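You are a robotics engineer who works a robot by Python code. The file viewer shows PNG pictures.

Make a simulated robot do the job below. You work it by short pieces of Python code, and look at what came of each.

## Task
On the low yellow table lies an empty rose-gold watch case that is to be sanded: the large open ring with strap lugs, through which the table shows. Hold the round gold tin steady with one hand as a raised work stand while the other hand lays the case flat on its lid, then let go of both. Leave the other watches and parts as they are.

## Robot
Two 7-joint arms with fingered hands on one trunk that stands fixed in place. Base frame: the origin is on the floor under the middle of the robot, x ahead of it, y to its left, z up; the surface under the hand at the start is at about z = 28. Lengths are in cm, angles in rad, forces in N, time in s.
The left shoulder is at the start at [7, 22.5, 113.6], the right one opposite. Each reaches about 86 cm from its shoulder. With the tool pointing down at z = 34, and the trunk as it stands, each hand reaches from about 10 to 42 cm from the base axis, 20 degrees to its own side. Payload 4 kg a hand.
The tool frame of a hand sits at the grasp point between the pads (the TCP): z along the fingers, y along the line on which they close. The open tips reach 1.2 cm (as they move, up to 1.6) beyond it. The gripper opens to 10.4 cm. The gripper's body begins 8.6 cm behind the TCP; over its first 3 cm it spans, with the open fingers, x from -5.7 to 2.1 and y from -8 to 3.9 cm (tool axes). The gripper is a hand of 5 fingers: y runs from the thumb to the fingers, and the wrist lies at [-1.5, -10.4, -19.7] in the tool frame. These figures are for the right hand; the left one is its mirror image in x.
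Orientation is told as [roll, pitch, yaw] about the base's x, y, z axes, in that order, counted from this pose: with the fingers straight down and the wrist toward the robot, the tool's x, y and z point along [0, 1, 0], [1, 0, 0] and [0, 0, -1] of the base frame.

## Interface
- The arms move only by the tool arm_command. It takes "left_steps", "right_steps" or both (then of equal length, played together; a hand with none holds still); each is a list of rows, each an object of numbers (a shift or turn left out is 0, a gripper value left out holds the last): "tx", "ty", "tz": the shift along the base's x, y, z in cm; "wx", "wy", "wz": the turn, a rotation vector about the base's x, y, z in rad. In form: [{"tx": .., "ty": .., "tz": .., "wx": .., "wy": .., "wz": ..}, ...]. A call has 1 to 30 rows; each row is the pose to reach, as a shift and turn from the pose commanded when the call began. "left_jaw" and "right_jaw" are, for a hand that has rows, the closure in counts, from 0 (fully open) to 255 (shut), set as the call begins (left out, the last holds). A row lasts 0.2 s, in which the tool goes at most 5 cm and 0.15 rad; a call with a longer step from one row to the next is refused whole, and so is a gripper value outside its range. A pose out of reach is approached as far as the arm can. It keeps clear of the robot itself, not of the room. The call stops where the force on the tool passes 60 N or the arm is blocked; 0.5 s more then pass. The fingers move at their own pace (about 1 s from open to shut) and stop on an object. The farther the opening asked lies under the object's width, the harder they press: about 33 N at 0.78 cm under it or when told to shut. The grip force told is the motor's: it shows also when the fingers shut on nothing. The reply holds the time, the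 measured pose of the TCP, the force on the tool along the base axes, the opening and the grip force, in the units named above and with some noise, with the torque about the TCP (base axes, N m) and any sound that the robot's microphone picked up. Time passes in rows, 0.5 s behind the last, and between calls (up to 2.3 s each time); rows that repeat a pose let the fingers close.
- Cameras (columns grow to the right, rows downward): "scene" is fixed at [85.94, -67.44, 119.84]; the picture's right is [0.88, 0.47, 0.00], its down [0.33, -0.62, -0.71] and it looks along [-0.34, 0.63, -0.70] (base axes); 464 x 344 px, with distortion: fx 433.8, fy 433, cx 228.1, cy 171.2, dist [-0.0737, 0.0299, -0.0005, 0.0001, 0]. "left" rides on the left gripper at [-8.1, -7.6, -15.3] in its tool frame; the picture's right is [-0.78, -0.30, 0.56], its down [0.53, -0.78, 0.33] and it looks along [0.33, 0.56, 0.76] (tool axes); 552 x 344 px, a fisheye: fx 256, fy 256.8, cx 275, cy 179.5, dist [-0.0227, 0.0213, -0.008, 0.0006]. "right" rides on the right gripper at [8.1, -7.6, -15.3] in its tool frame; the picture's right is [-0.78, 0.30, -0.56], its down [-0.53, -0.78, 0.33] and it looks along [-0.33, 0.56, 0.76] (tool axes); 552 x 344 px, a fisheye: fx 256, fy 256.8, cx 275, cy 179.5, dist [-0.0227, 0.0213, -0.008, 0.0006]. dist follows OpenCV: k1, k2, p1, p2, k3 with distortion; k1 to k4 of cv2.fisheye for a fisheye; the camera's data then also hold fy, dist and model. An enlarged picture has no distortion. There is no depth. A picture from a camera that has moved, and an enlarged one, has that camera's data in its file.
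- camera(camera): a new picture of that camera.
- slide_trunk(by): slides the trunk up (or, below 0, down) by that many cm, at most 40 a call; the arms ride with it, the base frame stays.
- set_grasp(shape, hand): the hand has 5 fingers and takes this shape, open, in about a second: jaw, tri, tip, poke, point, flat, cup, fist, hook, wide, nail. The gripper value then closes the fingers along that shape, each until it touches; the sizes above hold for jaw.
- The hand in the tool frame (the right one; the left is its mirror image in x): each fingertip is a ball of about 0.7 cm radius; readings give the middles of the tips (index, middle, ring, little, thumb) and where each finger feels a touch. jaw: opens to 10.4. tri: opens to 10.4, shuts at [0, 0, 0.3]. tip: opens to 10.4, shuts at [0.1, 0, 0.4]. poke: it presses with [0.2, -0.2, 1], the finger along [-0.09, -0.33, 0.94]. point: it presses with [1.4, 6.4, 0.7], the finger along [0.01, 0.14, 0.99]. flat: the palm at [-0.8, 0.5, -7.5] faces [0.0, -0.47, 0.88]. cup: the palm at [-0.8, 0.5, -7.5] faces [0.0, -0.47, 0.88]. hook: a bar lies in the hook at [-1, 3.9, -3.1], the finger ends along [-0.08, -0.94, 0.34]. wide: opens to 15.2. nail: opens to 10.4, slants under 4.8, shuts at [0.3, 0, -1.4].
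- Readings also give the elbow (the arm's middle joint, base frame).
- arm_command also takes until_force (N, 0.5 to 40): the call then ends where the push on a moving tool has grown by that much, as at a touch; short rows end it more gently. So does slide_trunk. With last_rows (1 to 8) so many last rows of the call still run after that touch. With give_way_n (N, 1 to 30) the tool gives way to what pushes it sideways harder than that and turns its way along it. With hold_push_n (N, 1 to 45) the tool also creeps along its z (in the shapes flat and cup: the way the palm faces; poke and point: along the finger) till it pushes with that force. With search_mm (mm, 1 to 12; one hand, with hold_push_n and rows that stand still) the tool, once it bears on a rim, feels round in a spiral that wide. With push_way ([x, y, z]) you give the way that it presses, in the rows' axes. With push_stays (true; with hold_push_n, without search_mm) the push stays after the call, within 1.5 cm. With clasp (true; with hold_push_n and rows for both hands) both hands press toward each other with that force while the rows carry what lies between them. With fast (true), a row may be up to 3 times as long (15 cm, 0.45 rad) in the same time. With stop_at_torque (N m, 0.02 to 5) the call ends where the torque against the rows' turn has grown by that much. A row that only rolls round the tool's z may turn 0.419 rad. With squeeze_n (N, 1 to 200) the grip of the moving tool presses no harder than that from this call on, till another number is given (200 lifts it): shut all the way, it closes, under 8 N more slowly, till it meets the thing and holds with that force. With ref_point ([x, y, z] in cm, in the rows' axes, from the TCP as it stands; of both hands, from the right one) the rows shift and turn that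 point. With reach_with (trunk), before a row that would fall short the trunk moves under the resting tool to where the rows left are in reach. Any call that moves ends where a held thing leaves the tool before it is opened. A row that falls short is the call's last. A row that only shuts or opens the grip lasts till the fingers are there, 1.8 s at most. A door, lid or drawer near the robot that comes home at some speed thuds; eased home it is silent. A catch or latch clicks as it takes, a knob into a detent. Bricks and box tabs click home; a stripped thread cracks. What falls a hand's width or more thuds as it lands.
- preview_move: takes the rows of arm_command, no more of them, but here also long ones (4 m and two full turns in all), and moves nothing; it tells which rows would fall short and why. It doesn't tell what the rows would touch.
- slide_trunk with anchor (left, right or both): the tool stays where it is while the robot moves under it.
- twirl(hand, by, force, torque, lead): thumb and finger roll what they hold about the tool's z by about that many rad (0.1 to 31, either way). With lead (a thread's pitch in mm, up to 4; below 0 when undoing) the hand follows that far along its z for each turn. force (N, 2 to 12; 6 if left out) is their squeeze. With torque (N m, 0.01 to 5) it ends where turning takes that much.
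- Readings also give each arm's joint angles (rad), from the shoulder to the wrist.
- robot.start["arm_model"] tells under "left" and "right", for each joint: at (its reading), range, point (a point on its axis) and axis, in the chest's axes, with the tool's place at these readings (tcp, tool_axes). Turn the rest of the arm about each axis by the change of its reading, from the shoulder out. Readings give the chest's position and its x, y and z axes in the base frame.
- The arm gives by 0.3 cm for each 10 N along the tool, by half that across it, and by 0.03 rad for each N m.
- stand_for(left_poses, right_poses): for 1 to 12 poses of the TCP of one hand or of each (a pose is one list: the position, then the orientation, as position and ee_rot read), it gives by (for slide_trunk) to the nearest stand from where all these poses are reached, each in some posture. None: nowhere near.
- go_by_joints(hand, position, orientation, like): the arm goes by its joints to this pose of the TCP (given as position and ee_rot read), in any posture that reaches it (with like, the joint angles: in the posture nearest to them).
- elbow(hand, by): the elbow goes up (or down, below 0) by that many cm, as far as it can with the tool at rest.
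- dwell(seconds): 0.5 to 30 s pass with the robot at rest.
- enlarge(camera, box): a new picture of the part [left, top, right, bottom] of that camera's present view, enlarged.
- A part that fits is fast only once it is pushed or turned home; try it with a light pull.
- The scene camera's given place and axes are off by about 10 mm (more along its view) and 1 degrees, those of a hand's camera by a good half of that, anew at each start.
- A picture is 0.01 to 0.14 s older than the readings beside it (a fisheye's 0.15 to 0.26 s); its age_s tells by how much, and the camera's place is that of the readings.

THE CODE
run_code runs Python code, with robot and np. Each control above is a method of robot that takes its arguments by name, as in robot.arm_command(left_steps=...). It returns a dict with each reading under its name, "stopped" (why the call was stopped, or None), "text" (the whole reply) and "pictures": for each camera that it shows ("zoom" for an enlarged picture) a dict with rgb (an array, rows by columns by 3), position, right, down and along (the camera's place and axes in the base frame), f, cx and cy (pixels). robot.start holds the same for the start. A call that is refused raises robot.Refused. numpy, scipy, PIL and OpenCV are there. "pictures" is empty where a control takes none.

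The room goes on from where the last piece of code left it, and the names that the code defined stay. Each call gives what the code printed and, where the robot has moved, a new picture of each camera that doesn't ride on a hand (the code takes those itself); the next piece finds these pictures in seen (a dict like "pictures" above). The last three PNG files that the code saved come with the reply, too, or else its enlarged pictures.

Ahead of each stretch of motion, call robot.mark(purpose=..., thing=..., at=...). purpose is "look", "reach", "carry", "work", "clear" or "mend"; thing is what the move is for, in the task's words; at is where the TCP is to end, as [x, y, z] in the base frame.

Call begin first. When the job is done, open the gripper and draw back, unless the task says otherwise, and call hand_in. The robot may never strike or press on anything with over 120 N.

Request:
begin()

```text
The code runs in /workdir/runs/start0.
time_s: 0.0
left_position: [49.08, 26.4, 54.5]
left_ee_rot: [0.0, 0.001, 0.0]
left_force: [0.1, 0.1, 0.3]
left_torque: [0.01, 0.02, 0.01]
left_opening: 10.36
left_grip_force: 0.0
left_shape: jaw
left_fingertips: [[-0.6, 5.87, 0.24], [1.1, 5.92, 0.38], [2.79, 5.96, 0.02], [4.28, 5.66, -1.89], [0.0, -5.92, 0.16]]
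left_joint angles: [0.002, 0.325, -0.232, 1.44, 0.164, -0.742, 0.262]
left_elbow: [8.78, 32.87, 82.07]
right_position: [41.06, -16.11, 57.58]
right_ee_rot: [0.001, 0.001, 0.003]
right_force: [0.1, 0.3, -0.1]
right_torque: [0.0, -0.01, 0.04]
right_opening: 10.33
right_grip_force: 0.1
right_shape: jaw
right_fingertips: [[0.63, 5.78, 0.23], [-1.08, 5.83, 0.37], [-2.75, 5.94, 0.07], [-4.23, 5.7, -1.83], [0.06, -5.92, 0.19]]
right_joint angles: [0.035, 0.569, -0.824, 1.777, -0.145, -0.981, 1.035]
right_elbow: [9.18, -39.04, 85.32]
trunk travel left (down, up): [-63.1, 30.9]
chest position: [0.02, -0.04, 113.64]
chest axes: [[1.0, 0.0002, -0.0001], [-0.0002, 1.0, 0.0], [0.0001, 0.0, 1.0]]
at 0 s; pictures: scene
```

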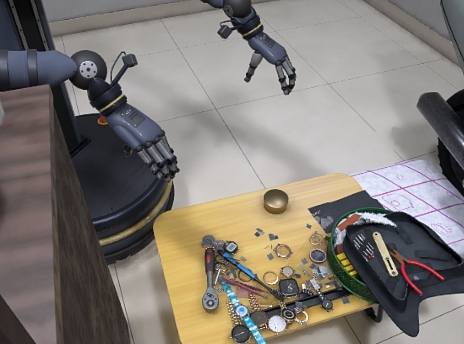

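```python
import numpy as np, cv2
from PIL import Image
print(robot.start.keys())
for k,v in robot.start['pictures'].items():
    print(k,{a:b for a,b in v.items() if a!='rgb'})
z1=robot.enlarge(camera='scene',box=[190,170,370,344])
print({a:b for a,b in z1['pictures']['zoom'].items() if a!='rgb'}, z1['pictures']['zoom']['rgb'].shape)
Image.fromarray(z1['pictures']['zoom']['rgb']).save('z1.png')
L=robot.camera(camera='left');R=robot.camera(camera='right')
Image.fromarray(L['pictures']['left']['rgb']).save('l.png');Image.fromarray(R['pictures']['right']['rgb']).save('r.png')
print({a:b for a,b in L['pictures']['left'].items() if a!='rgb'})
print({a:b for a,b in R['pictures']['right'].items() if a!='rgb'})
print(robot.start['arm_model'])
```

```text
dict_keys(['stopped', 'text', 'time_s', 'left_position', 'left_ee_rot', 'left_force', 'left_torque', 'left_opening', 'left_grip_force', 'left_shape', 'left_fingertips', 'left_joint angles', 'left_elbow', 'right_position', 'right_ee_rot', 'right_force', 'right_torque', 'right_opening', 'right_grip_force', 'right_shape', 'right_fingertips', 'right_joint angles', 'right_elbow', 'trunk travel left (down, up)', 'chest position', 'chest axes', 'pictures', 'arm_model'])
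scene {'position': array([ 85.94, -67.44, 119.84]), 'right': array([0.8809, 0.4734, 0.    ]), 'down': array([ 0.3314, -0.6168, -0.714 ]), 'along': array([-0.338 ,  0.6289, -0.7002]), 'f': 433.8, 'cx': 228.1, 'cy': 171.2, 'fy': 433.0, 'dist': array([-0.0737,  0.0299, -0.0005,  0.0001,  0.    ]), 'model': 'radial', 'age_s': 0.034}
right {'position': array([33.4 , -7.96, 72.83]), 'right': array([ 0.2961, -0.7756,  0.5574]), 'down': array([-0.7771, -0.5349, -0.3316]), 'along': array([ 0.5554, -0.335 , -0.7612]), 'f': 256.0, 'cx': 275.0, 'cy': 179.5, 'fy': 256.8, 'dist': array([-0.0227,  0.0213, -0.008 ,  0.0006]), 'model': 'fisheye', 'age_s': 0.207}
left {'position': array([41.41, 18.43, 69.99]), 'right': array([-0.2954, -0.7764, -0.5568]), 'down': array([-0.7777,  0.5338, -0.3318]), 'along': array([ 0.5549,  0.3351, -0.7615]), 'f': 256.0, 'cx': 275.0, 'cy': 179.5, 'fy': 256.8, 'dist': array([-0.0227,  0.0213, -0.008 ,  0.0006]), 'model': 'fisheye', 'age_s': 0.209}
{'position': array([ 85.94, -67.44, 119.84]), 'right': array([0.8809, 0.4734, 0.    ]), 'down': array([ 0.3314, -0.6168, -0.714 ]), 'along': array([-0.338 ,  0.6289, -0.7002]), 'f': 849.8, 'cx': 128.1, 'cy': 2.2, 'age_s': 0.034} (348, 464, 3)
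{'position': array([41.41, 18.43, 69.99]), 'right': array([-0.2954, -0.7764, -0.5568]), 'down': array([-0.7777,  0.5338, -0.3318]), 'along': array([ 0.5549,  0.3351, -0.7615]), 'f': 256.0, 'cx': 275.0, 'cy': 179.5, 'fy': 256.8, 'dist': array([-0.0227,  0.0213, -0.008 ,  0.0006]), 'model': 'fisheye', 'age_s': 0.209}
{'position': array([33.4 , -7.96, 72.83]), 'right': array([ 0.2961, -0.7756,  0.5574]), 'down': array([-0.7771, -0.5349, -0.3316]), 'along': array([ 0.5554, -0.335 , -0.7612]), 'f': 256.0, 'cx': 275.0, 'cy': 179.5, 'fy': 256.8, 'dist': array([-0.0227,  0.0213, -0.008 ,  0.0006]), 'model': 'fisheye', 'age_s': 0.207}
{'left': {'at': [0.00122, 0.32533, -0.23283, 1.4399, 0.16336, -0.74211, 0.26215], 'range': [[-1.15192, 2.96706], [-0.40143, 2.56563], [-2.56563, 2.56563], [0.03491, 2.51327], [-2.86234, 2.86234], [-2.00713, 2.00713], [-3.00197, 3.00197]], 'point': [[6.99, 15.5, 0.01], [6.99, 22.5, 0.01], [7.0, 25.66, -9.37], [8.98, 32.61, -31.41], [18.3, 31.56, -35.21], [38.64, 27.88, -39.33], [41.95, 27.88, -43.72]], 'axis': [[0.0, -1.0, 0.0], [1.0, 0.0, 0.0013], [-0.0012, -0.3196, 0.9475], [-0.2303, -0.922, -0.3113], [-0.965, 0.175, 0.1955], [-0.2068, -0.9659, -0.156], [-0.602, -0.0001, 0.7985]], 'slides': [False, False, False, False, False, False, False], 'tcp': [49.09, 26.38, -59.05], 'tool_axes': [[-0.0002, 1.0, 0.0], [1.0, 0.0002, 0.0002], [0.0002, 0.0, -1.0]]}, 'right': {'at': [0.03543, 0.56828, -0.82327, 1.77744, -0.14486, -0.9807, 1.0355], 'range': [[-1.15192, 2.96706], [-0.40143, 2.56563], [-2.56563, 2.56563], [0.03491, 2.51327], [-2.86234, 2.86234], [-2.00713, 2.00713], [-3.00197, 3.00197]], 'point': [[6.99, -15.5, 0.01], [6.99, -22.5, 0.01], [7.29, -27.83, -8.33], [9.37, -39.02, -28.53], [16.38, -32.73, -32.21], [30.56, -17.65, -36.21], [33.87, -17.64, -40.6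]], 'axis': [[0.0, -1.0, 0.0], [-0.9994, 0.0, -0.0356], [0.03, -0.5382, -0.8423], [0.7199, -0.5729, 0.3917], [0.6725, 0.7154, -0.1896], [0.6876, -0.5092, 0.5176], [0.6017, 0.0006, -0.7987]], 'slides': [False, False, False, False, False, False, False], 'tcp': [41.0, -16.14, -55.93], 'tool_axes': [[-0.0011, 1.0, -0.0001], [1.0, 0.0011, -0.0002], [-0.0002, -0.0001, -1.0]]}}
at 0 s; pictures: z1.png, l.png, r.png
```

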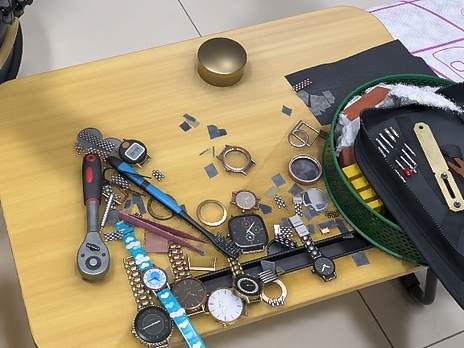

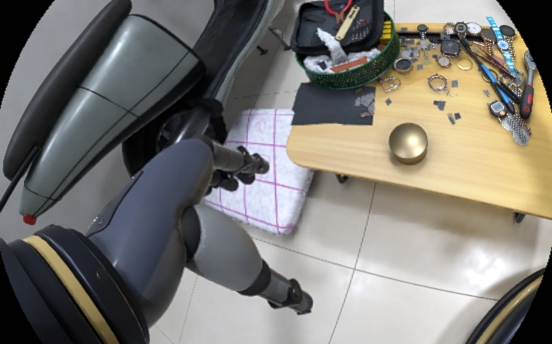

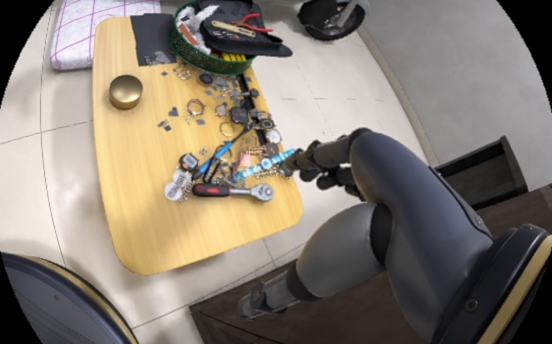

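```python
def zoom(cam,box,name=None,scale=2):
    z=robot.enlarge(camera=cam,box=box)['pictures']['zoom']
    im=Image.fromarray(z['rgb'])
    if name: im.resize((im.width*scale,im.height*scale),Image.LANCZOS).save(name)
    return z
zs=zoom('scene',[250,180,340,270],'zs.png')
zl=zoom('left',[370,55,470,175],'zl.png')
zr=zoom('right',[100,55,230,145],'zr.png')
for z in (zs,zl,zr): print({a:b for a,b in z.items() if a!='rgb'}, z['rgb'].shape)
```

```text
{'position': array([ 85.94, -67.44, 119.84]), 'right': array([0.8809, 0.4734, 0.    ]), 'down': array([ 0.3314, -0.6168, -0.714 ]), 'along': array([-0.338 ,  0.6289, -0.7002]), 'f': 1657.7, 'cx': -25.6, 'cy': -33.8, 'age_s': 0.034} (348, 464, 3)
{'position': array([41.41, 18.43, 69.99]), 'right': array([-0.2954, -0.7764, -0.5568]), 'down': array([-0.7777,  0.5338, -0.3318]), 'along': array([ 0.5549,  0.3351, -0.7615]), 'f': 792.6, 'cx': -309.4, 'cy': 557.1, 'age_s': 0.209} (552, 552, 3)
{'position': array([33.4 , -7.96, 72.83]), 'right': array([ 0.2961, -0.7756,  0.5574]), 'down': array([-0.7771, -0.5349, -0.3316]), 'along': array([ 0.5554, -0.335 , -0.7612]), 'f': 746.1, 'cx': 685.2, 'cy': 569.9, 'age_s': 0.207} (552, 552, 3)
at 0 s; pictures: zs.png, zl.png, zr.png
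```

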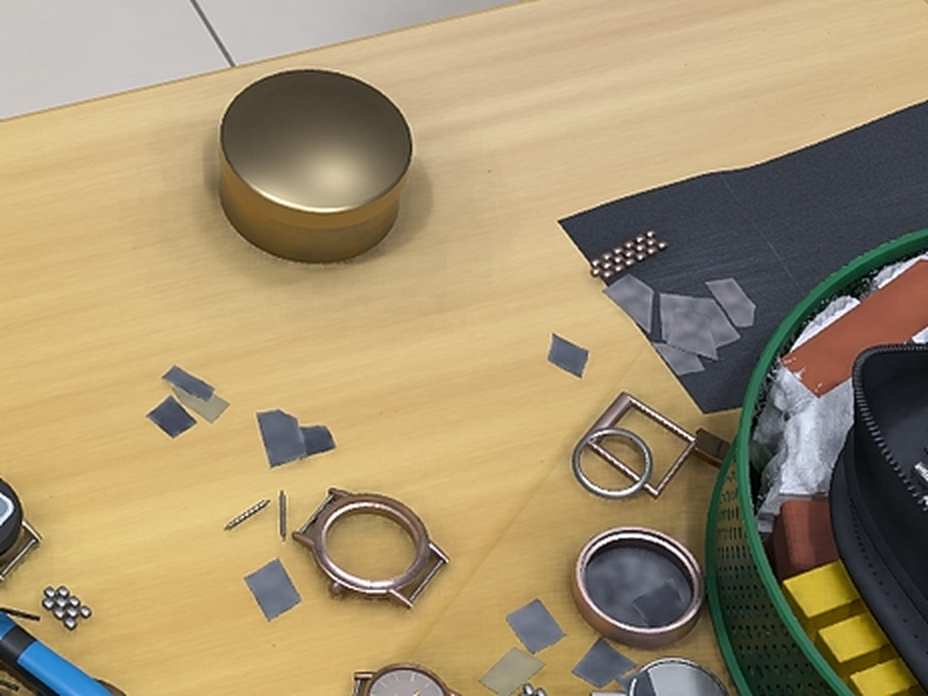

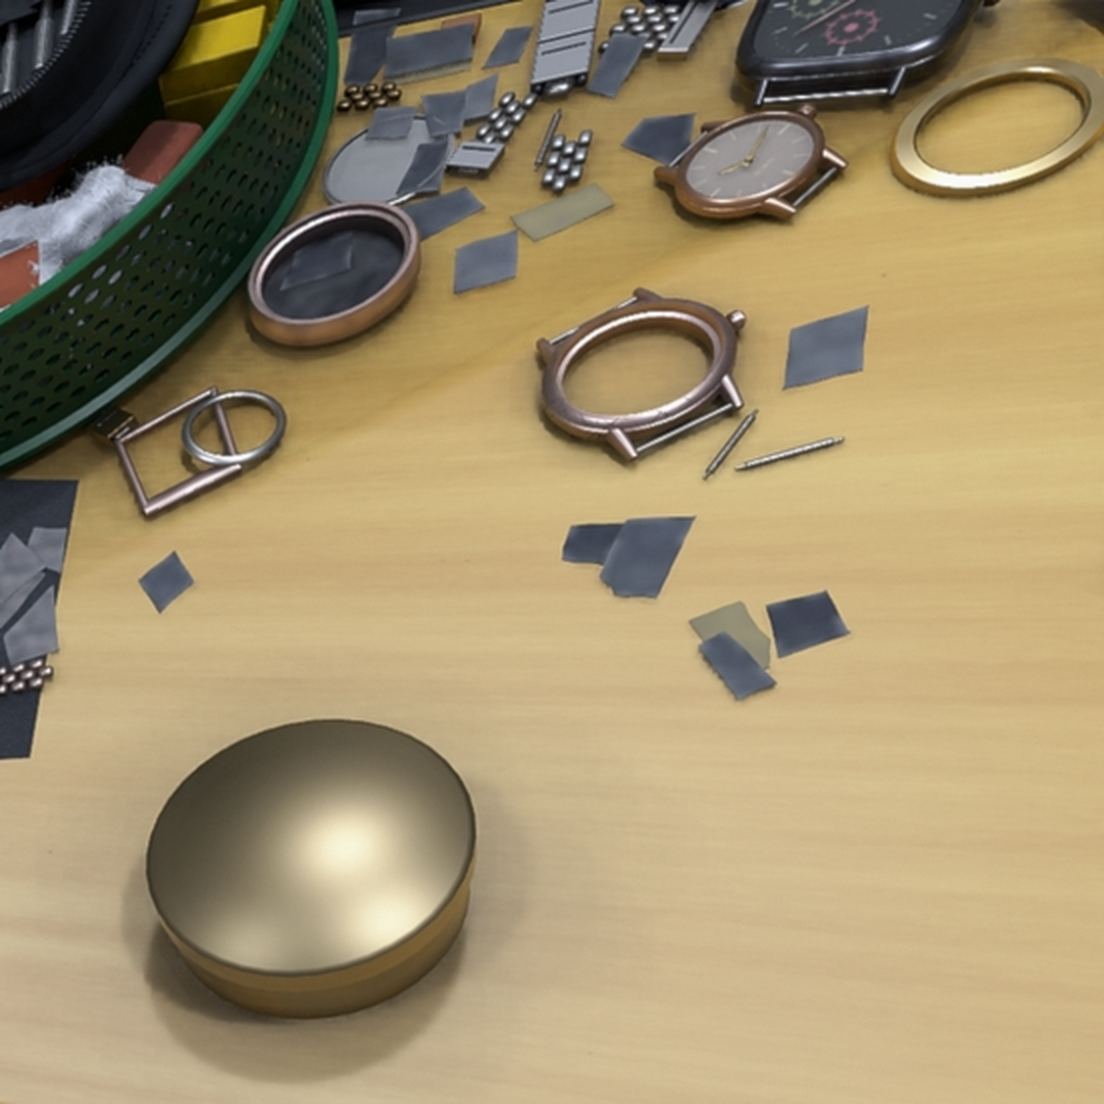

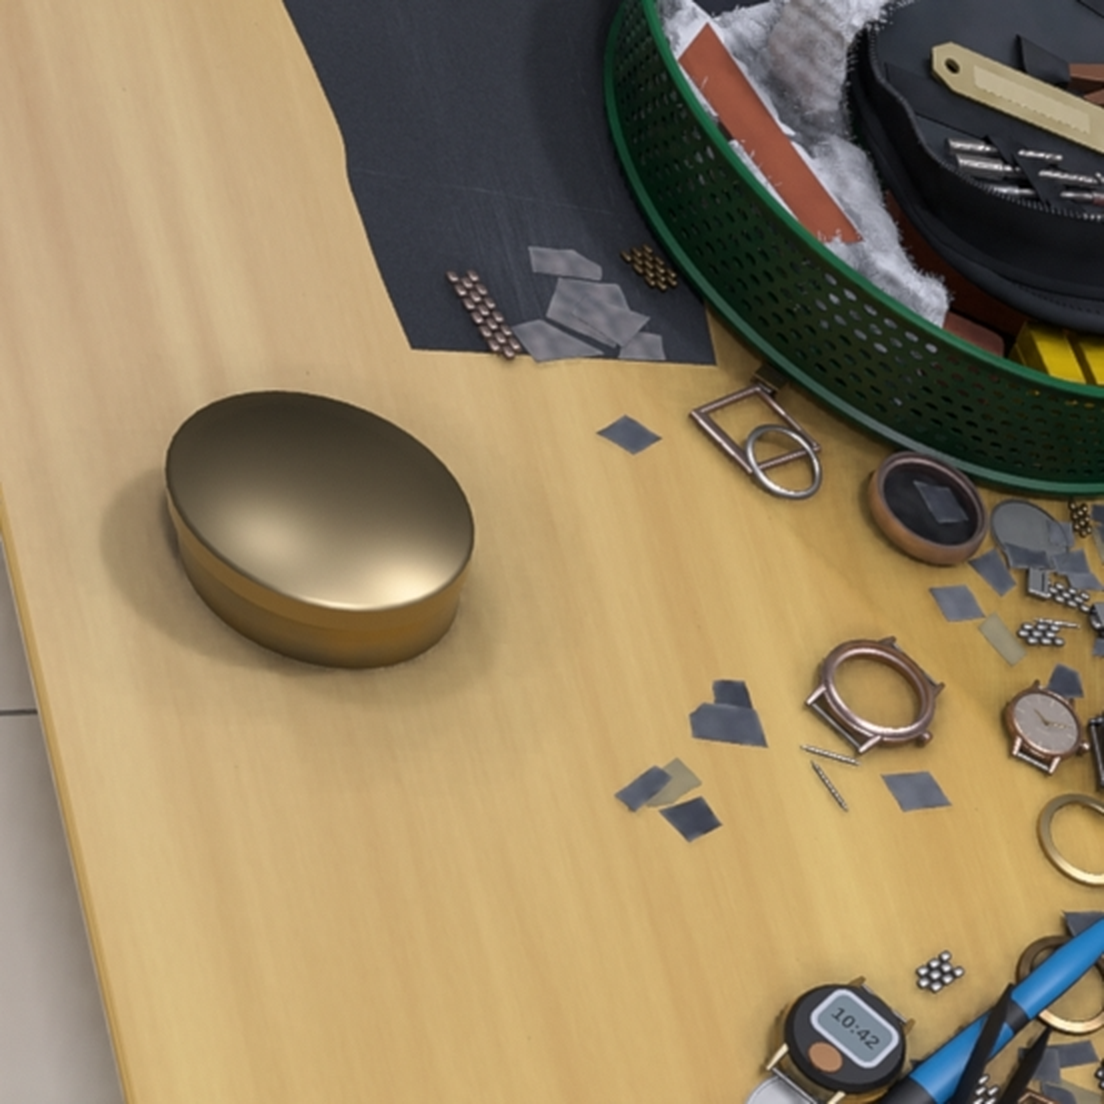

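```python
def ray(z,uv,s=1):
    u,v=uv
    if s!=1: u=(u+0.5)/s-0.5; v=(v+0.5)/s-0.5
    x=(u-z['cx'])/z['f']; y=(v-z['cy'])/z.get('fy',z['f'])
    if z.get('model')=='fisheye':
        x,y=cv2.fisheye.undistortPoints(np.array([[[x,y]]],float),np.eye(3),np.array(z['dist'],float))[0,0]
    elif z.get('model')=='radial':
        x,y=cv2.undistortPoints(np.array([[[x,y]]],float),np.eye(3),np.array(z['dist'],float))[0,0]
    d=np.array(z['along'])+x*np.array(z['right'])+y*np.array(z['down'])
    return np.array(z['position'],float),d/np.linalg.norm(d)
def tri(rays):
    A=np.zeros((3,3));b=np.zeros(3)
    for o,d in rays:
        M=np.eye(3)-np.outer(d,d);A+=M;b+=M@o
    p=np.linalg.solve(A,b)
    return p,[float(np.linalg.norm((np.eye(3)-np.outer(d,d))@(p-o))) for o,d in rays]
def onz(r,zz):
    o,d=r; return o+d*(zz-o[2])/d[2]
def proj(z,p):
    q=np.array(p,float)-z['position']; x=q@z['right'];y=q@z['down'];w=q@z['along']
    if z.get('model')=='fisheye':
        r=np.hypot(x,y);th=np.arctan2(r,w);k=z['dist'];td=th*(1+k[0]*th**2+k[1]*th**4+k[2]*th**6+k[3]*th**8)
        return np.array([z['cx']+z['f']*td*x/r,z['cy']+z['fy']*td*y/r])
    x/=w;y/=w
    if z.get('model')=='radial':
        k=z['dist'];r2=x*x+y*y;s=1+k[0]*r2+k[1]*r2*r2;x*=s;y*=s
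    return np.array([z['cx']+z['f']*x,z['cy']+z.get('fy',z['f'])*y])
np.set_printoptions(precision=2,suppress=True)
P={'case':[(371,541),(638,367),(877,688)],'crown':[(337,590),(737,320),(924,739)],'chip1':[(568,355),(166,581),(629,434)],
'chip2':[(272,589),(827,347),(916,790)],'chip3':[(171,416),(808,623),(691,818)],'lid':[(316,141),(311,846),(320,500)],
'pc1':[(559,221),(27,757),(411,348)],'pc2':[(704,413),(78,481),(716,365)]}
for k,v in P.items():
    rs=[ray(z,uv,2) for z,uv in zip((zs,zl,zr),v)]
    print(k,tri(rs)[0],np.array(tri(rs)[1]),'LR',tri(rs[1:])[0],np.array(tri(rs[1:])[1]),[onz(r,28)[:2] for r in rs])
```

```text
case [68.58 -3.47 28.63] [1.04 0.81 0.83] LR [69.87 -3.4  27.57] [0.5 0.5] [array([67.69, -3.8 ]), array([69.01, -2.92]), array([70.15, -3.51])]
crown [68.29 -5.63 28.31] [1.   0.79 0.77] LR [69.6  -5.64 27.18] [0.45 0.45] [array([67.47, -6.12]), array([68.54, -4.94]), array([69.51, -5.76])]
chip1 [71.45  7.33 28.43] [1.08 0.82 0.8 ] LR [72.88  7.72 27.32] [0.45 0.45] [array([70.68,  6.71]), array([71.84,  8.05]), array([72.87,  7.49])]
chip2 [66.41 -6.39 28.02] [1.08 0.84 0.81] LR [67.74 -6.41 26.82] [0.47 0.47] [array([65.57, -7.1 ]), array([66.49, -5.48]), array([67.42, -6.54])]
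chip3 [60.45 -1.54 28.02] [1.11 0.8  0.77] LR [61.52 -1.38 26.97] [0.41 0.41] [array([59.58, -2.27]), array([60.61, -0.73]), array([61.35, -1.6 ])]
lid [60.48  9.9  31.33] [1.08 0.66 0.69] LR [61.24 10.34 30.86] [0.33 0.33] [array([58.85, 11.77]), array([62.31,  9.86]), array([63.55, 11.57])]
pc1 [68.97 13.01 28.49] [1.11 0.83 0.75] LR [70.34 13.59 27.39] [0.4 0.4] [array([68.2 , 12.37]), array([69.46, 13.77]), array([70.34, 13.32])]
pc2 [76.43  7.15 28.43] [1.03 0.83 0.83] LR [78.07  7.52 27.23] [0.49 0.49] [array([75.71,  6.54]), array([76.79,  7.89]), array([78.  ,  7.28])]
at 0 s; pictures: none, as the robot has not moved
```

```python
S0=robot.camera(camera='scene')['pictures']['scene']
L0=L['pictures']['left'];R0=R['pictures']['right']
zh1=zoom('scene',[60,40,220,190],'zh1.png')
zh2=zoom('scene',[190,0,330,105],'zh2.png')
zc=zoom('scene',[262,235,302,265],'zc.png')
for nm,uv in dict(cab1=(105,265),cab2=(130,340),base=(160,215),wheel=(450,185)).items():
    print(nm,onz(ray(S0,uv),0))
for nm,uv in dict(t1=(155,215),t2=(345,173),t3=(185,344),t4=(385,303)).items():
    print(nm,onz(ray(S0,uv),28))
for nm,uv in dict(cab1=(190,305),cab2=(300,255),cab3=(520,185),wheel=(325,35)).items():
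    print(nm,onz(ray(R0,uv),0))
for nm,uv in dict(wheel=(160,180),c1=(290,232),c2=(225,110)).items():
    print(nm,onz(ray(L0,uv),0))
```

```text
cab1 [ 13.47 -17.29   0.  ]
cab2 [ 36.06 -33.76   0.  ]
base [17.22  8.84  0.  ]
wheel [107.73  74.24  -0.  ]
t1 [32.06 -9.64 28.  ]
t2 [73.14 31.1  28.  ]
t3 [ 58.75 -36.6   28.  ]
t4 [94.73 -6.41 28.  ]
cab1 [ 33.94 -29.31   0.  ]
cab2 [ 64.92 -60.05   0.  ]
cab3 [-2037.73  3176.44     0.  ]
wheel [226.97 -36.16   0.  ]
wheel [140.34 119.62   0.  ]
c1 [71.86 50.83  0.  ]
c2 [146.66  61.65   0.  ]
at 0 s; pictures: zh1.png, zh2.png, zc.png
```

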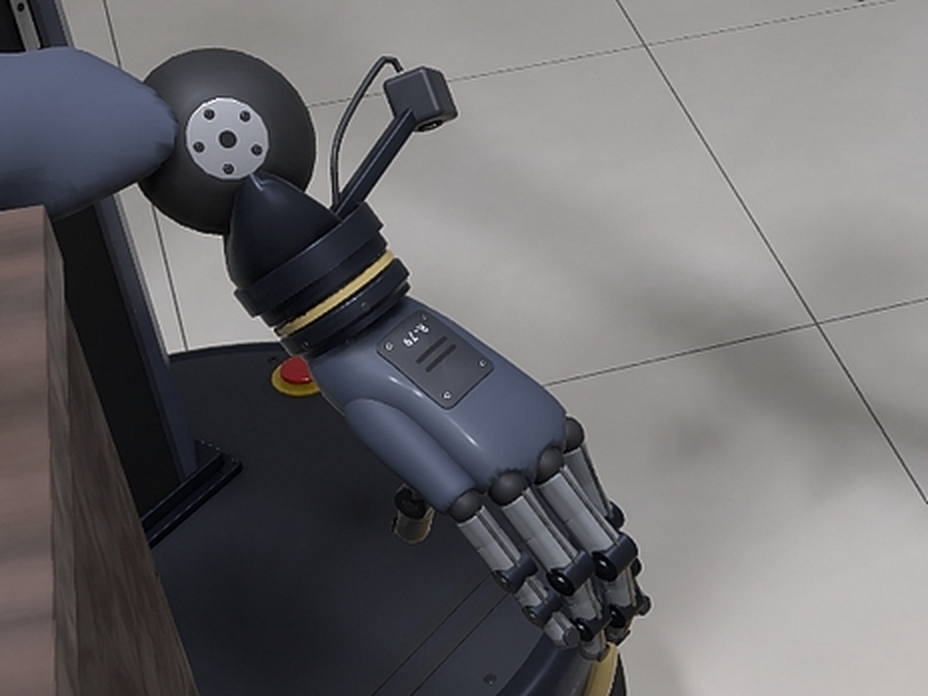

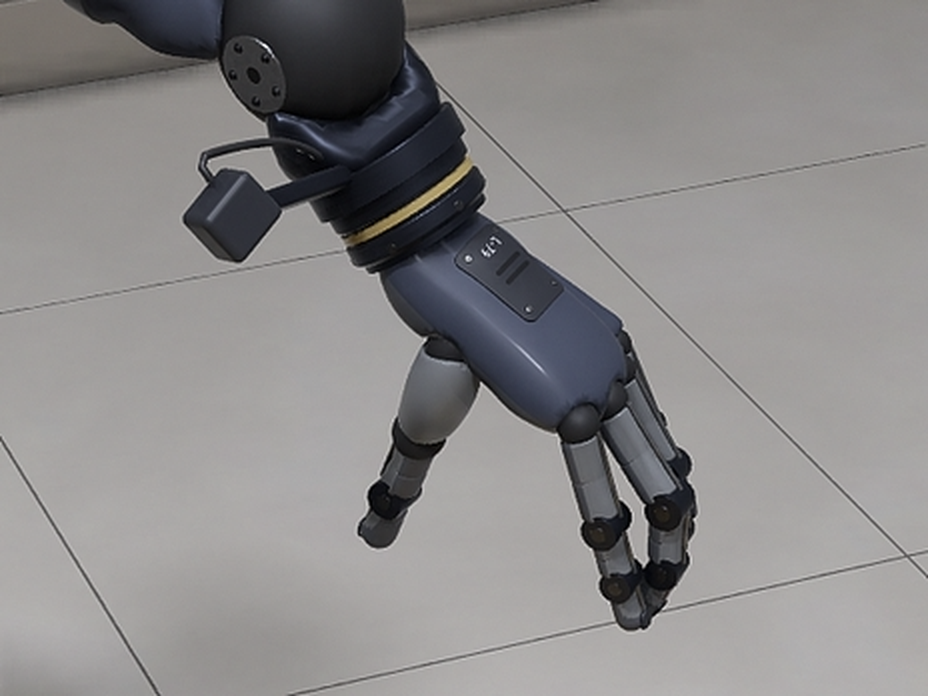

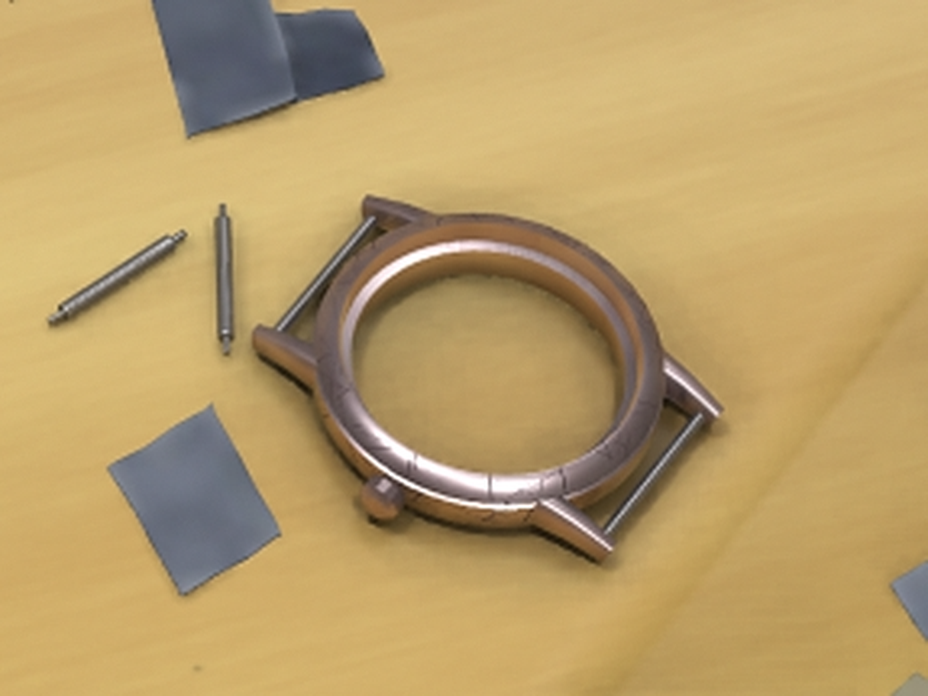

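```python
from scipy.spatial.transform import Rotation as Rot
R00=np.array([[0,1,0],[1,0,0],[0,0,-1]],float).T
def Rt(rpy): return Rot.from_euler('xyz',rpy).as_matrix()@R00
st=robot.start
pl=np.array(st['left_position']);Rl=Rt(st['left_ee_rot']);pr=np.array(st['right_position']);Rr=Rt(st['right_ee_rot'])
for t in st['left_fingertips']: print('L tip',proj(zh2,pl+Rl@np.array(t))*2+.5)
for t in st['right_fingertips']: print('R tip',proj(zh1,pr+Rr@np.array(t))*2+.5)
print('Lcam',proj(zh2,L0['position'])*2+.5,'Rcam',proj(zh1,R0['position'])*2+.5)
print('Rwrist',proj(zh1,pr+Rr@np.array([-1.5,-10.4,-19.7]))*2+.5,'Lwrist',proj(zh2,pl+Rl@np.array([1.5,-10.4,-19.7]))*2+.5)
zlf=zoom('left',[170,110,330,335],'zlf.png')
zrf=zoom('right',[220,110,380,335],'zrf.png')
for t in st['left_fingertips']: print('L tip own',proj(zlf,pl+Rl@np.array(t))*2+.5)
for t in st['right_fingertips']: print('R tip own',proj(zrf,pr+Rr@np.array(t))*2+.5)
```

```text
L tip [665.72 615.03]
L tip [682.18 597.55]
L tip [699.34 570.26]
L tip [711.14 511.46]
L tip [413.   531.19]
R tip [655.43 600.55]
R tip [636.02 626.64]
R tip [616.91 646.26]
R tip [589.28 635.17]
R tip [438.87 525.74]
Lcam [292.81 258.34] Rcam [465.44 148.14]
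Rwrist [249.87 147.24] Lwrist [346.   35.8]
L tip own [641.23 246.33]
L tip own [584.22 290.93]
L tip own [515.71 325.69]
L tip own [404.1  345.34]
L tip own [823.24 860.2 ]
R tip own [473.6  249.59]
R tip own [531.07 294.67]
R tip own [598.03 327.46]
R tip own [710.45 344.9 ]
R tip own [294.16 865.87]
at 0 s; pictures: zlf.png, zrf.png
```

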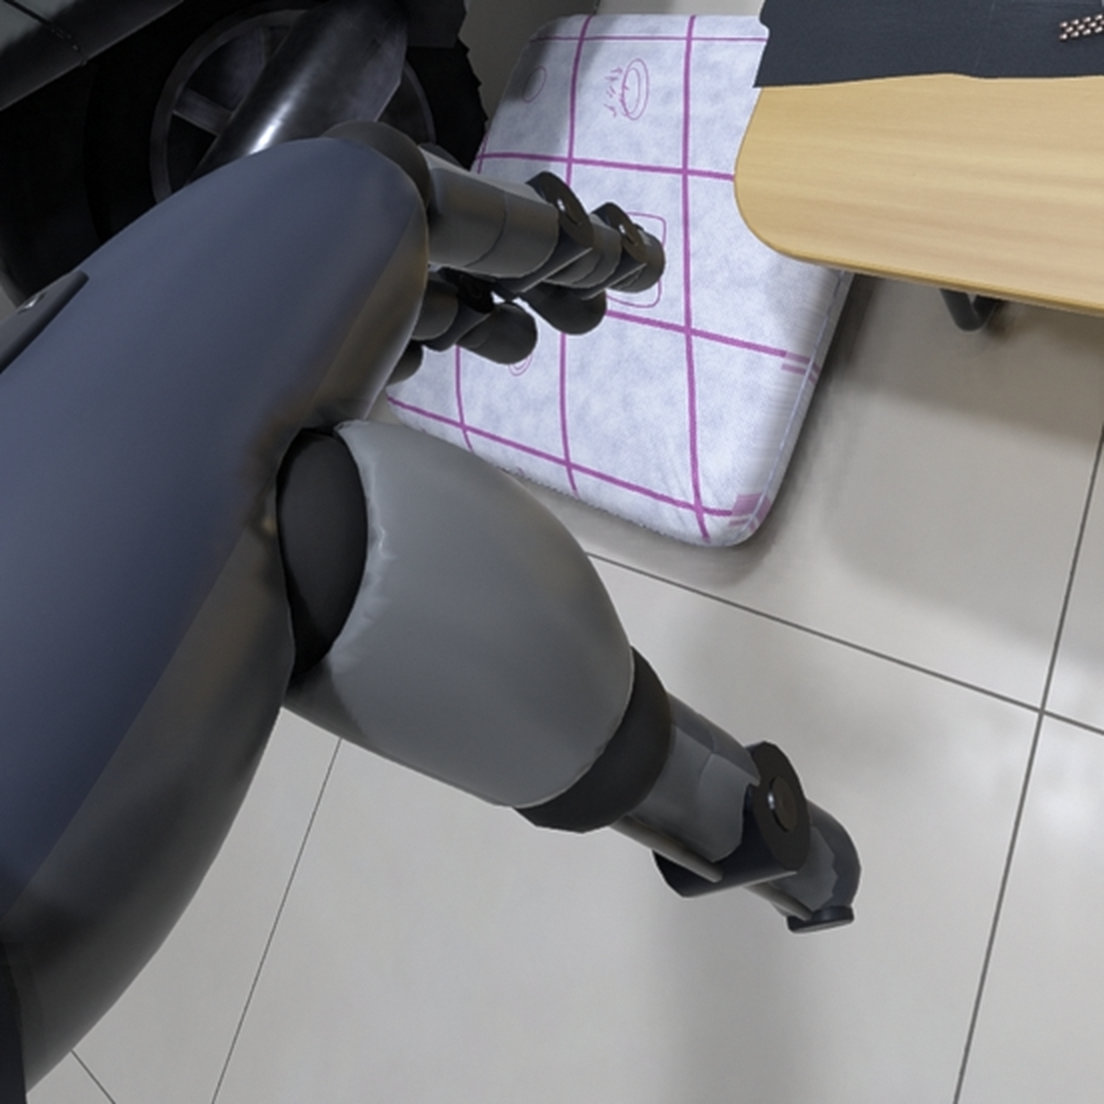

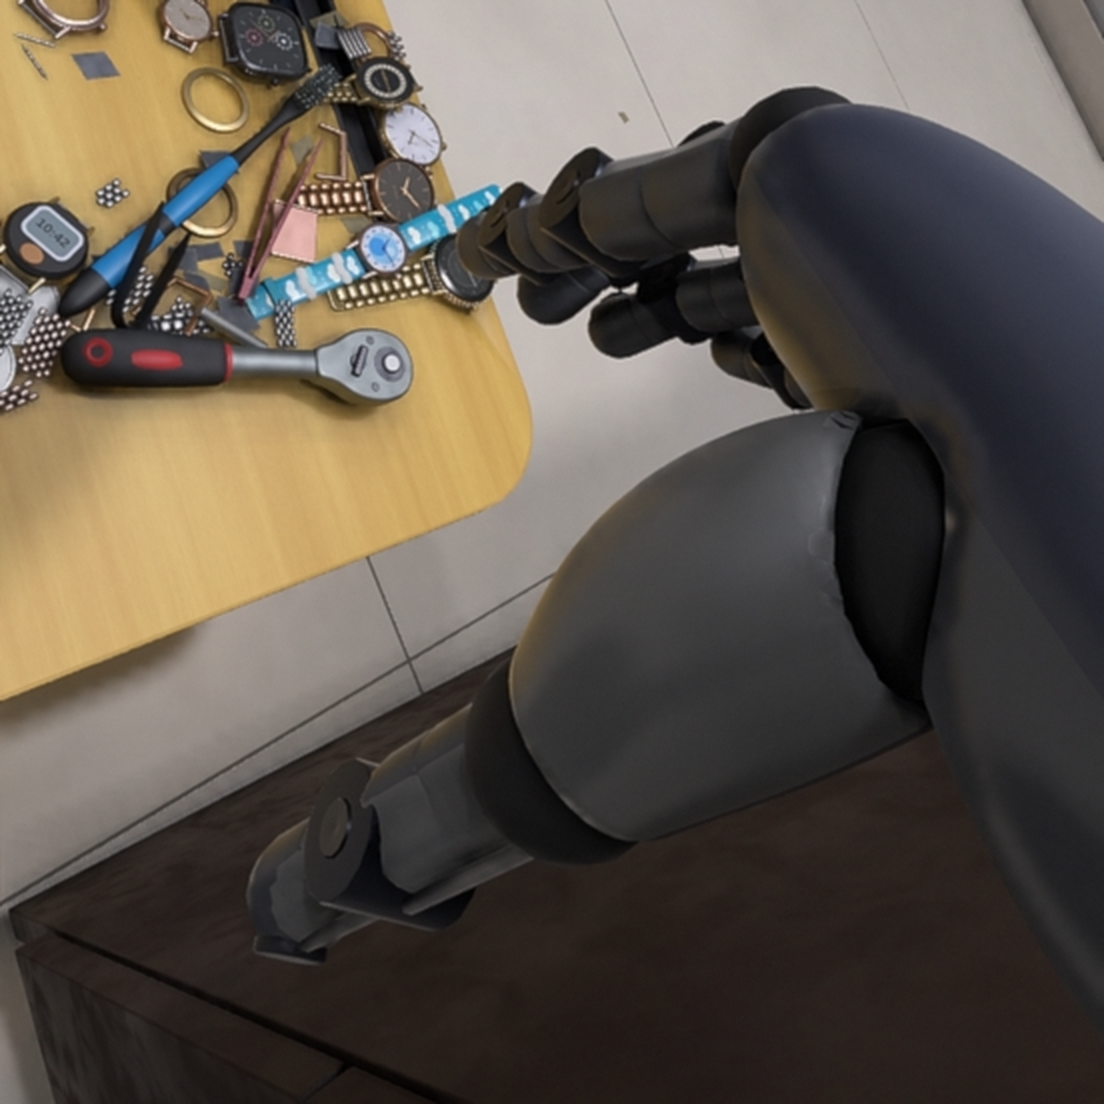

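```python
zk1=zoom('scene',[0,30,240,344],'zk1.png')
zk2=zoom('right',[150,190,400,344],'zk2.png')
Image.fromarray(R0['rgb']).resize((1104,688),Image.LANCZOS).point(lambda v:int(255*(v/255)**0.6)).save('r2.png')
for z in (zk1,zk2): print({a:b for a,b in z.items() if a!='rgb'}, z['rgb'].shape)
```

```text
{'position': array([ 85.94, -67.44, 119.84]), 'right': array([0.88, 0.47, 0.  ]), 'down': array([ 0.33, -0.62, -0.71]), 'along': array([-0.34,  0.63, -0.7 ]), 'f': 467.1, 'cx': 262.9, 'cy': 155.9, 'age_s': 0.034} (348, 464, 3)
{'position': array([33.4 , -7.96, 72.83]), 'right': array([ 0.3 , -0.78,  0.56]), 'down': array([-0.78, -0.53, -0.33]), 'along': array([ 0.56, -0.34, -0.76]), 'f': 431.7, 'cx': 275.8, 'cy': 86.0, 'age_s': 0.207} (552, 552, 3)
at 0 s; pictures: zk1.png, zk2.png, r2.png
```

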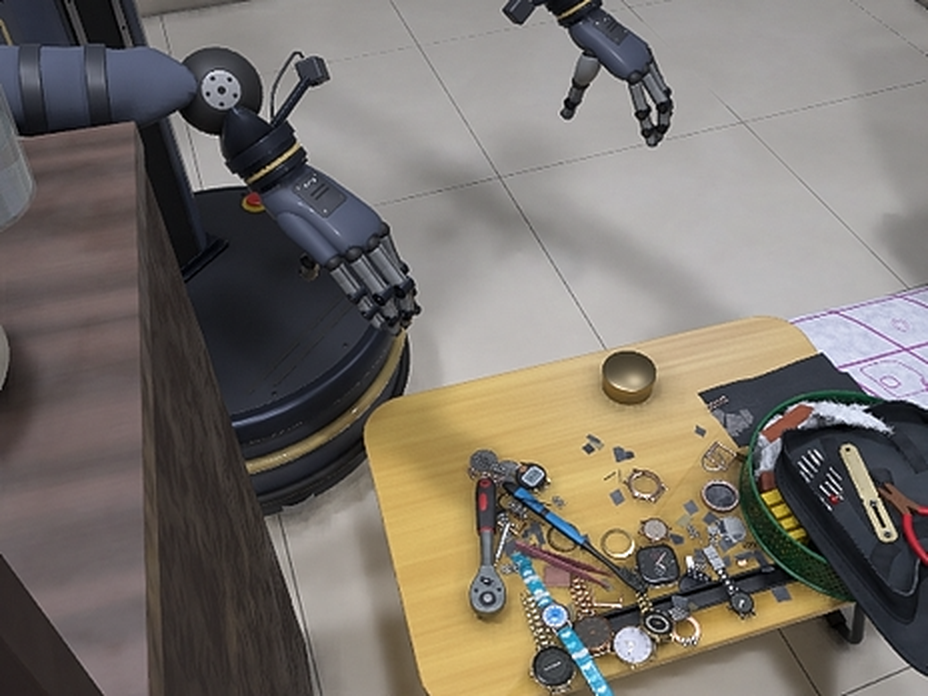

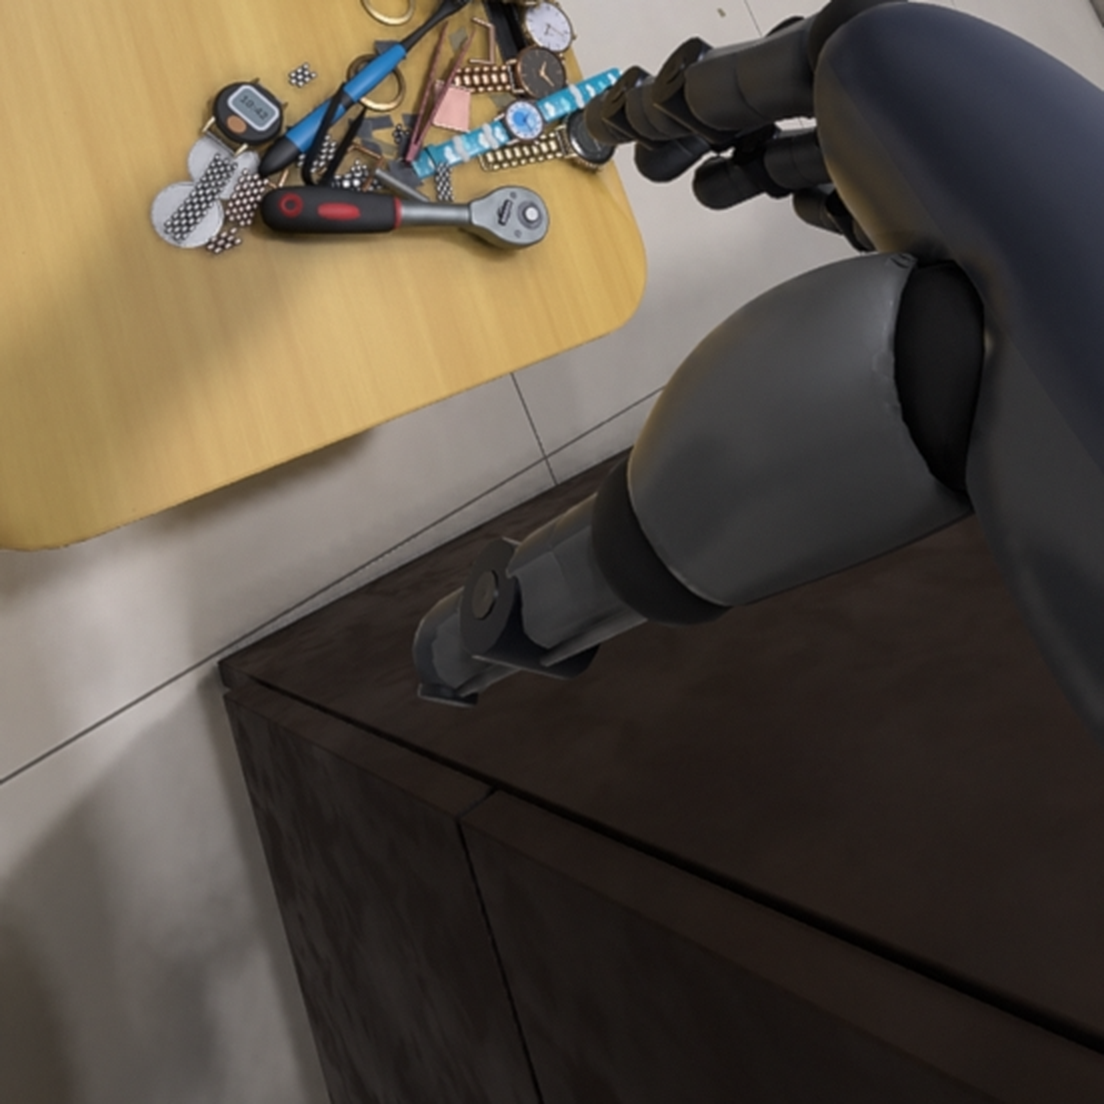

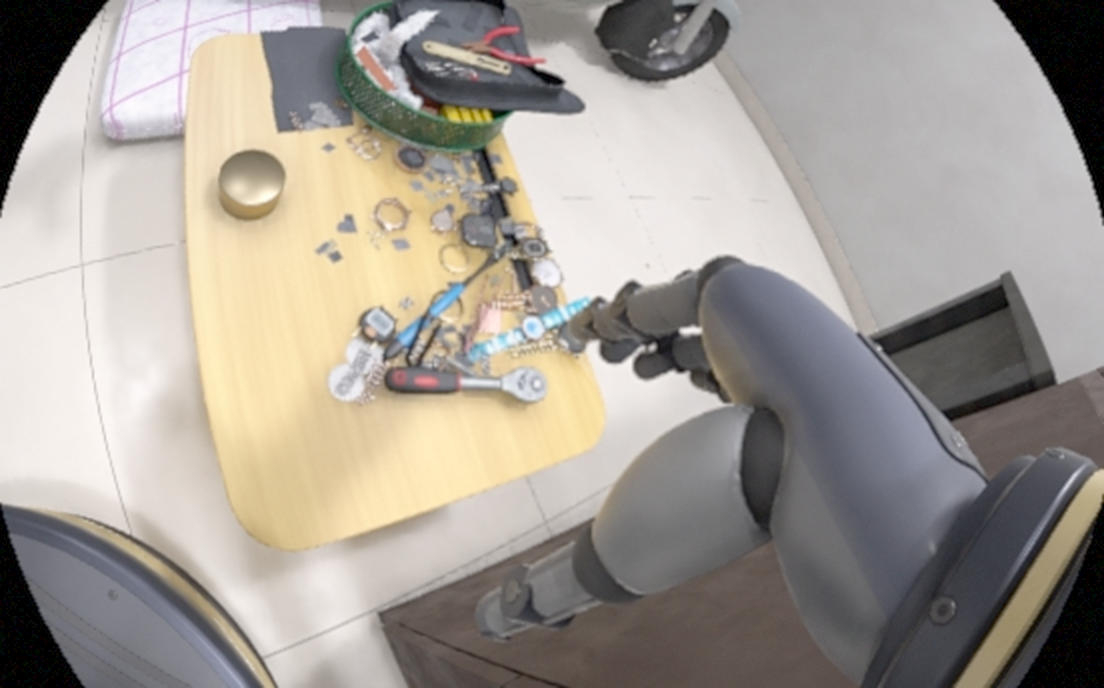

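```python
for uv in [(220,662),(630,450)]: print('R floor',onz(ray(zk2,uv,2),0))
for uv in [(225,695),(330,1100)]: print('R door bottom',[onz(ray(zk2,uv,2),h) for h in (0,4,8)])
for uv in [(262,510),(312,692)]: print('S floor',onz(ray(zk1,uv,2),0))
for h in (75,80,82,85,90):
    print(h,[onz(ray(zk1,uv,2),h) for uv in [(135,123),(160,690),(20,137)]])
for uv in [(460,822),(495,792),(1100,1050)]:
    print(uv,[onz(ray(zk2,uv,2),h)[:2] for h in (20,30,40,50,55,60)])
for yaw in (0,0.5,0.93):
    print(yaw,robot.stand_for(right_poses=[[69,-3.4,28.3,0,0,yaw],[61,10,31.5,0,0,yaw]],left_poses=[[61,10,30.5,-0.75,0,0]]))
```

```text
R floor [ 33.46 -29.24   0.  ]
R floor [ 63.01 -59.36   0.  ]
R door bottom [array([ 31.72, -30.61,   0.  ]), array([ 31.81, -29.37,   4.  ]), array([ 31.9 , -28.12,   8.  ])]
R door bottom [array([ 12.86, -48.98,   0.  ]), array([ 13.99, -46.73,   4.  ]), array([ 15.12, -44.47,   8.  ])]
S floor [ 13.15 -16.14   0.  ]
S floor [ 36.89 -34.82   0.  ]
75 [array([ 23.45, -22.59,  75.  ]), array([ 61.03, -58.65,  75.  ]), array([ 16.44, -28.79,  75.  ])]
80 [array([ 30.42, -27.59,  80.  ]), array([ 63.8 , -59.63,  80.  ]), array([ 24.19, -33.1 ,  80.  ])]
82 [array([ 33.21, -29.59,  82.  ]), array([ 64.92, -60.02,  82.  ]), array([ 27.29, -34.82,  82.  ])]
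85 [array([ 37.39, -32.6 ,  85.  ]), array([ 66.58, -60.61,  85.  ]), array([ 31.94, -37.41,  85.  ])]
90 [array([ 44.36, -37.6 ,  90.  ]), array([ 69.36, -61.59,  90.  ]), array([ 39.69, -41.72,  90.  ])]
(460, 822) [array([ 30.4 , -40.28]), array([ 30.97, -34.16]), array([ 31.54, -28.04]), array([ 32.1 , -21.93]), array([ 32.39, -18.87]), array([ 32.67, -15.81])]
(495, 792) [array([ 32.29, -42.  ]), array([ 32.5 , -35.56]), array([ 32.71, -29.11]), array([ 32.92, -22.67]), array([ 33.03, -19.45]), array([ 33.13, -16.23])]
(1100, 1050) [array([  30.1 , -105.23]), array([ 30.73, -86.82]), array([ 31.35, -68.41]), array([ 31.97, -50.  ]), array([ 32.29, -40.79]), array([ 32.6 , -31.58])]
0 {'stopped': None, 'text': 'by: -60.0', 'by': -60.0, 'pictures': {}}
0.5 {'stopped': None, 'text': 'by: -60.0', 'by': -60.0, 'pictures': {}}
0.93 {'stopped': None, 'text': 'by: -60.0', 'by': -60.0, 'pictures': {}}
at 0 s; pictures: scene
```

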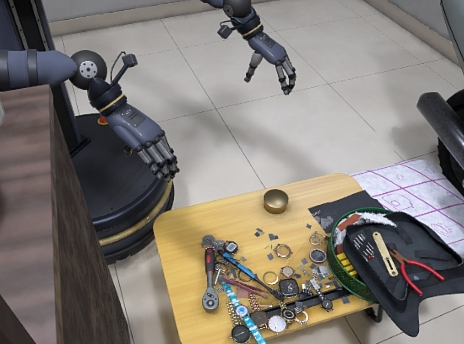

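```python
J={'imcp':((579,423),(378,172)),'ipip':((603,528),(545,228)),'idip':((620,583),(605,243)),'itip':((630,614),(635,262)),
'tbase':((440,350),(340,540)),'tmcp':((418,440),(585,740)),'tip_':((392,492),(735,820)),'ttip':((379,530),(815,870))}
for k,(a,b) in J.items():
    p,e=tri([ray(zh2,(a[0]+35,a[1]),2),ray(zlf,(b[0]+7,b[1]-13),2)])
    print(k,Rl.T@(p-pl),np.array(e))
AM=st['arm_model']
def fk(side,q,cz=113.64):
    m=AM[side];R=np.eye(3);t=np.zeros(3);pts=[]
    for i in range(7):
        a=np.array(m['axis'][i]);a=a/np.linalg.norm(a);p=np.array(m['point'][i])
        pts.append(R@p+t)
        Ri=Rot.from_rotvec(a*(q[i]-m['at'][i])).as_matrix()
        t=R@(p-Ri@p)+t;R=R@Ri
    c=np.array([0.02,-0.04,cz])
    return R@np.array(m['tcp'])+t+c,R@np.array(m['tool_axes']).T,np.array(pts)+c
from scipy.optimize import least_squares
def swivel(pts):
    s,e,w=pts[1],pts[3],pts[5];u=(w-s)/np.linalg.norm(w-s)
    dn=np.array([0,0,-1.]);dn=dn-u*(dn@u);dn/=np.linalg.norm(dn);out=np.cross(u,dn)
    v=e-s;return np.arctan2(v@out,v@dn)   # + = elbow to the left
def ik(side,p,R,cz,q0,sw=None):
    lo,hi=np.array(AM[side]['range']).T
    def f(q):
        a,b,pts=fk(side,q,cz)
        r=list(a-p)+list(30*Rot.from_matrix(b@R.T).as_rotvec())
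        if sw is not None: r.append(5*(swivel(pts)-sw))
        else: r+=list(0.02*(q-q0))
        return r
    s=least_squares(f,np.clip(q0,lo+1e-3,hi-1e-3),bounds=(lo,hi));return s.x,np.linalg.norm(s.fun[:6])
qr0=np.array(st['right_joint angles']);ql0=np.array(st['left_joint angles'])
print(fk('right',qr0)[0],fk('right',qr0)[2],swivel(fk('right',qr0)[2]),swivel(fk('left',ql0)[2]))
def cabdist(p):
    a=np.array([1,1])/2**.5;b=np.array([-1,1])/2**.5;d=p[:2]-np.array([32.5,-28.3])
    v=np.array([d@a,d@b,p[2]-82.5]);return np.linalg.norm(np.maximum(v,0))+min(v.max(),0)
def armcab(pts):
    return min(cabdist(pts[i]+(pts[j]-pts[i])*t) for i,j in((1,3),(3,5)) for t in np.linspace(0,1,30))
print('start',armcab(fk('right',qr0)[2]))
for cz in (70,66,62,58,54):
  for sw in (0,-0.4,-0.8):
    q,e=ik('right',np.array([69,-3.4,28.3]),Rt([0,0,0.87]),cz,np.array([1,0,0,1,0,-1.,0]),sw)
    q2,e2=ik('right',np.array([61,10,31.5]),Rt([0,0,0.6]),cz,np.array([1,0,0,1,0,-1.,0]),sw)
    pts=fk('right',q,cz)[2];pts2=fk('right',q2,cz)[2]
    print(cz,sw,q,round(e,2),pts[3],round(armcab(pts),1),'|',q2,round(e2,2),round(armcab(pts2),1))
```

```text
imcp [-1.14  2.92 -7.87] [0.18 0.18]
ipip [-0.97  4.37 -3.6 ] [0.05 0.05]
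idip [-0.84  5.34 -1.28] [0. 0.]
itip [-0.58  5.82  0.24] [0.02 0.02]
tbase [-1.4  -3.06 -9.58] [0.18 0.18]
tmcp [-0.21 -4.2  -4.83] [0.03 0.03]
tip_ [-0.28 -5.22 -2.12] [0.02 0.02]
ttip [-0.03 -5.87  0.08] [0.01 0.01]
[ 40.97 -16.22  57.66] [[  7.01 -15.54 113.65]
 [  7.01 -22.54 113.65]
 [  7.31 -27.88 105.31]
 [  9.38 -39.08  85.12]
 [ 16.38 -32.79  81.43]
 [ 30.55 -17.71  77.39]
 [ 33.85 -17.7   73.  ]] -0.7877000555189623 0.5139089730958314
start 8.7747697865972
70 0 [ 0.85 -0.14 -0.12  0.71  0.45 -1.09 -0.8 ] 0.0 [ 32.9  -17.86  49.99] 10.2 | [ 0.61 -0.31 -0.41  1.14  0.06 -1.18 -0.1 ] 0.0 17.3
70 -0.4 [ 0.89 -0.01 -0.49  0.71  0.75 -1.01 -0.67] 0.0 [ 33.8  -21.37  50.67] 6.9 | [ 0.73 -0.13 -0.72  1.14  0.3  -1.14  0.14] 0.0 11.7
70 -0.8 [ 0.98  0.1  -0.87  0.71  1.07 -0.9  -0.56] 0.0 [ 35.07 -24.22  52.61] 4.2 | [ 0.89  0.   -1.05  1.14  0.53 -1.05  0.37] 0.0 7.3
66 0 [ 0.85 -0.14 -0.12  0.84  0.42 -1.21 -0.74] 0.0 [ 32.9  -17.86  45.99] 10.2 | [ 0.64 -0.32 -0.4   1.22  0.06 -1.29 -0.1 ] 0.0 17.3
66 -0.4 [ 0.9   0.02 -0.48  0.84  0.73 -1.12 -0.59] 0.0 [ 33.94 -22.11  46.84] 6.2 | [ 0.76 -0.13 -0.7   1.22  0.31 -1.24  0.15] 0.0 11.5
66 -0.8 [ 1.    0.14 -0.86  0.84  1.03 -0.99 -0.47] 0.0 [ 35.34 -25.6   49.24] 3.0 | [ 0.93  0.01 -1.03  1.22  0.55 -1.14  0.38] 0.0 6.9
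62 0 [ 0.87 -0.14 -0.11  0.93  0.41 -1.31 -0.7 ] 0.0 [ 33.31 -17.79  42.55] 10.2 | [ 0.69 -0.34 -0.38  1.28  0.06 -1.39 -0.09] 0.0 17.3
62 -0.4 [ 0.92  0.03 -0.47  0.93  0.71 -1.21 -0.53] 0.0 [ 34.42 -22.56  43.52] 5.7 | [ 0.81 -0.14 -0.68  1.27  0.33 -1.34  0.16] 0.0 11.4
62 -0.8 [ 1.03  0.17 -0.84  0.93  1.01 -1.07 -0.4 ] 0.0 [ 35.81 -26.49  46.25] 2.2 | [ 0.98  0.02 -1.    1.27  0.58 -1.23  0.38] 0.0 6.8
58 0 [ 0.91 -0.14 -0.11  0.99  0.4  -1.4  -0.66] 0.0 [ 34.   -17.66  39.54] 10.2 | [ 0.74 -0.36 -0.36  1.31  0.06 -1.48 -0.08] 0.0 17.3
58 -0.4 [ 0.96  0.03 -0.46  0.99  0.71 -1.3  -0.49] 0.0 [ 35.11 -22.8   40.59] 5.5 | [ 0.86 -0.15 -0.66  1.31  0.34 -1.43  0.16] 0.0 11.5
58 -0.8 [ 1.07  0.18 -0.83  0.99  1.02 -1.15 -0.35] 0.0 [ 36.41 -27.05  43.57] 1.9 | [ 1.03  0.01 -0.97  1.31  0.61 -1.31  0.39] 0.0 6.9
54 0 [ 0.96 -0.15 -0.1   1.03  0.4  -1.48 -0.62] 0.0 [ 34.86 -17.51  36.91] 10.2 | [ 0.81 -0.38 -0.34  1.33  0.06 -1.56 -0.08] 0.0 17.3
54 -0.4 [ 1.01  0.04 -0.45  1.03  0.72 -1.38 -0.45] 0.0 [ 35.94 -22.87  38.02] 5.5 | [ 0.92 -0.17 -0.63  1.33  0.36 -1.51  0.17] 0.0 11.7
54 -0.8 [ 1.12  0.19 -0.82  1.03  1.02 -1.22 -0.31] 0.0 [ 37.09 -27.35  41.15] 1.7 | [ 1.09  0.   -0.94  1.33  0.64 -1.39  0.39] 0.0 7.1
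at 0 s; pictures: none, as the robot has not moved
```

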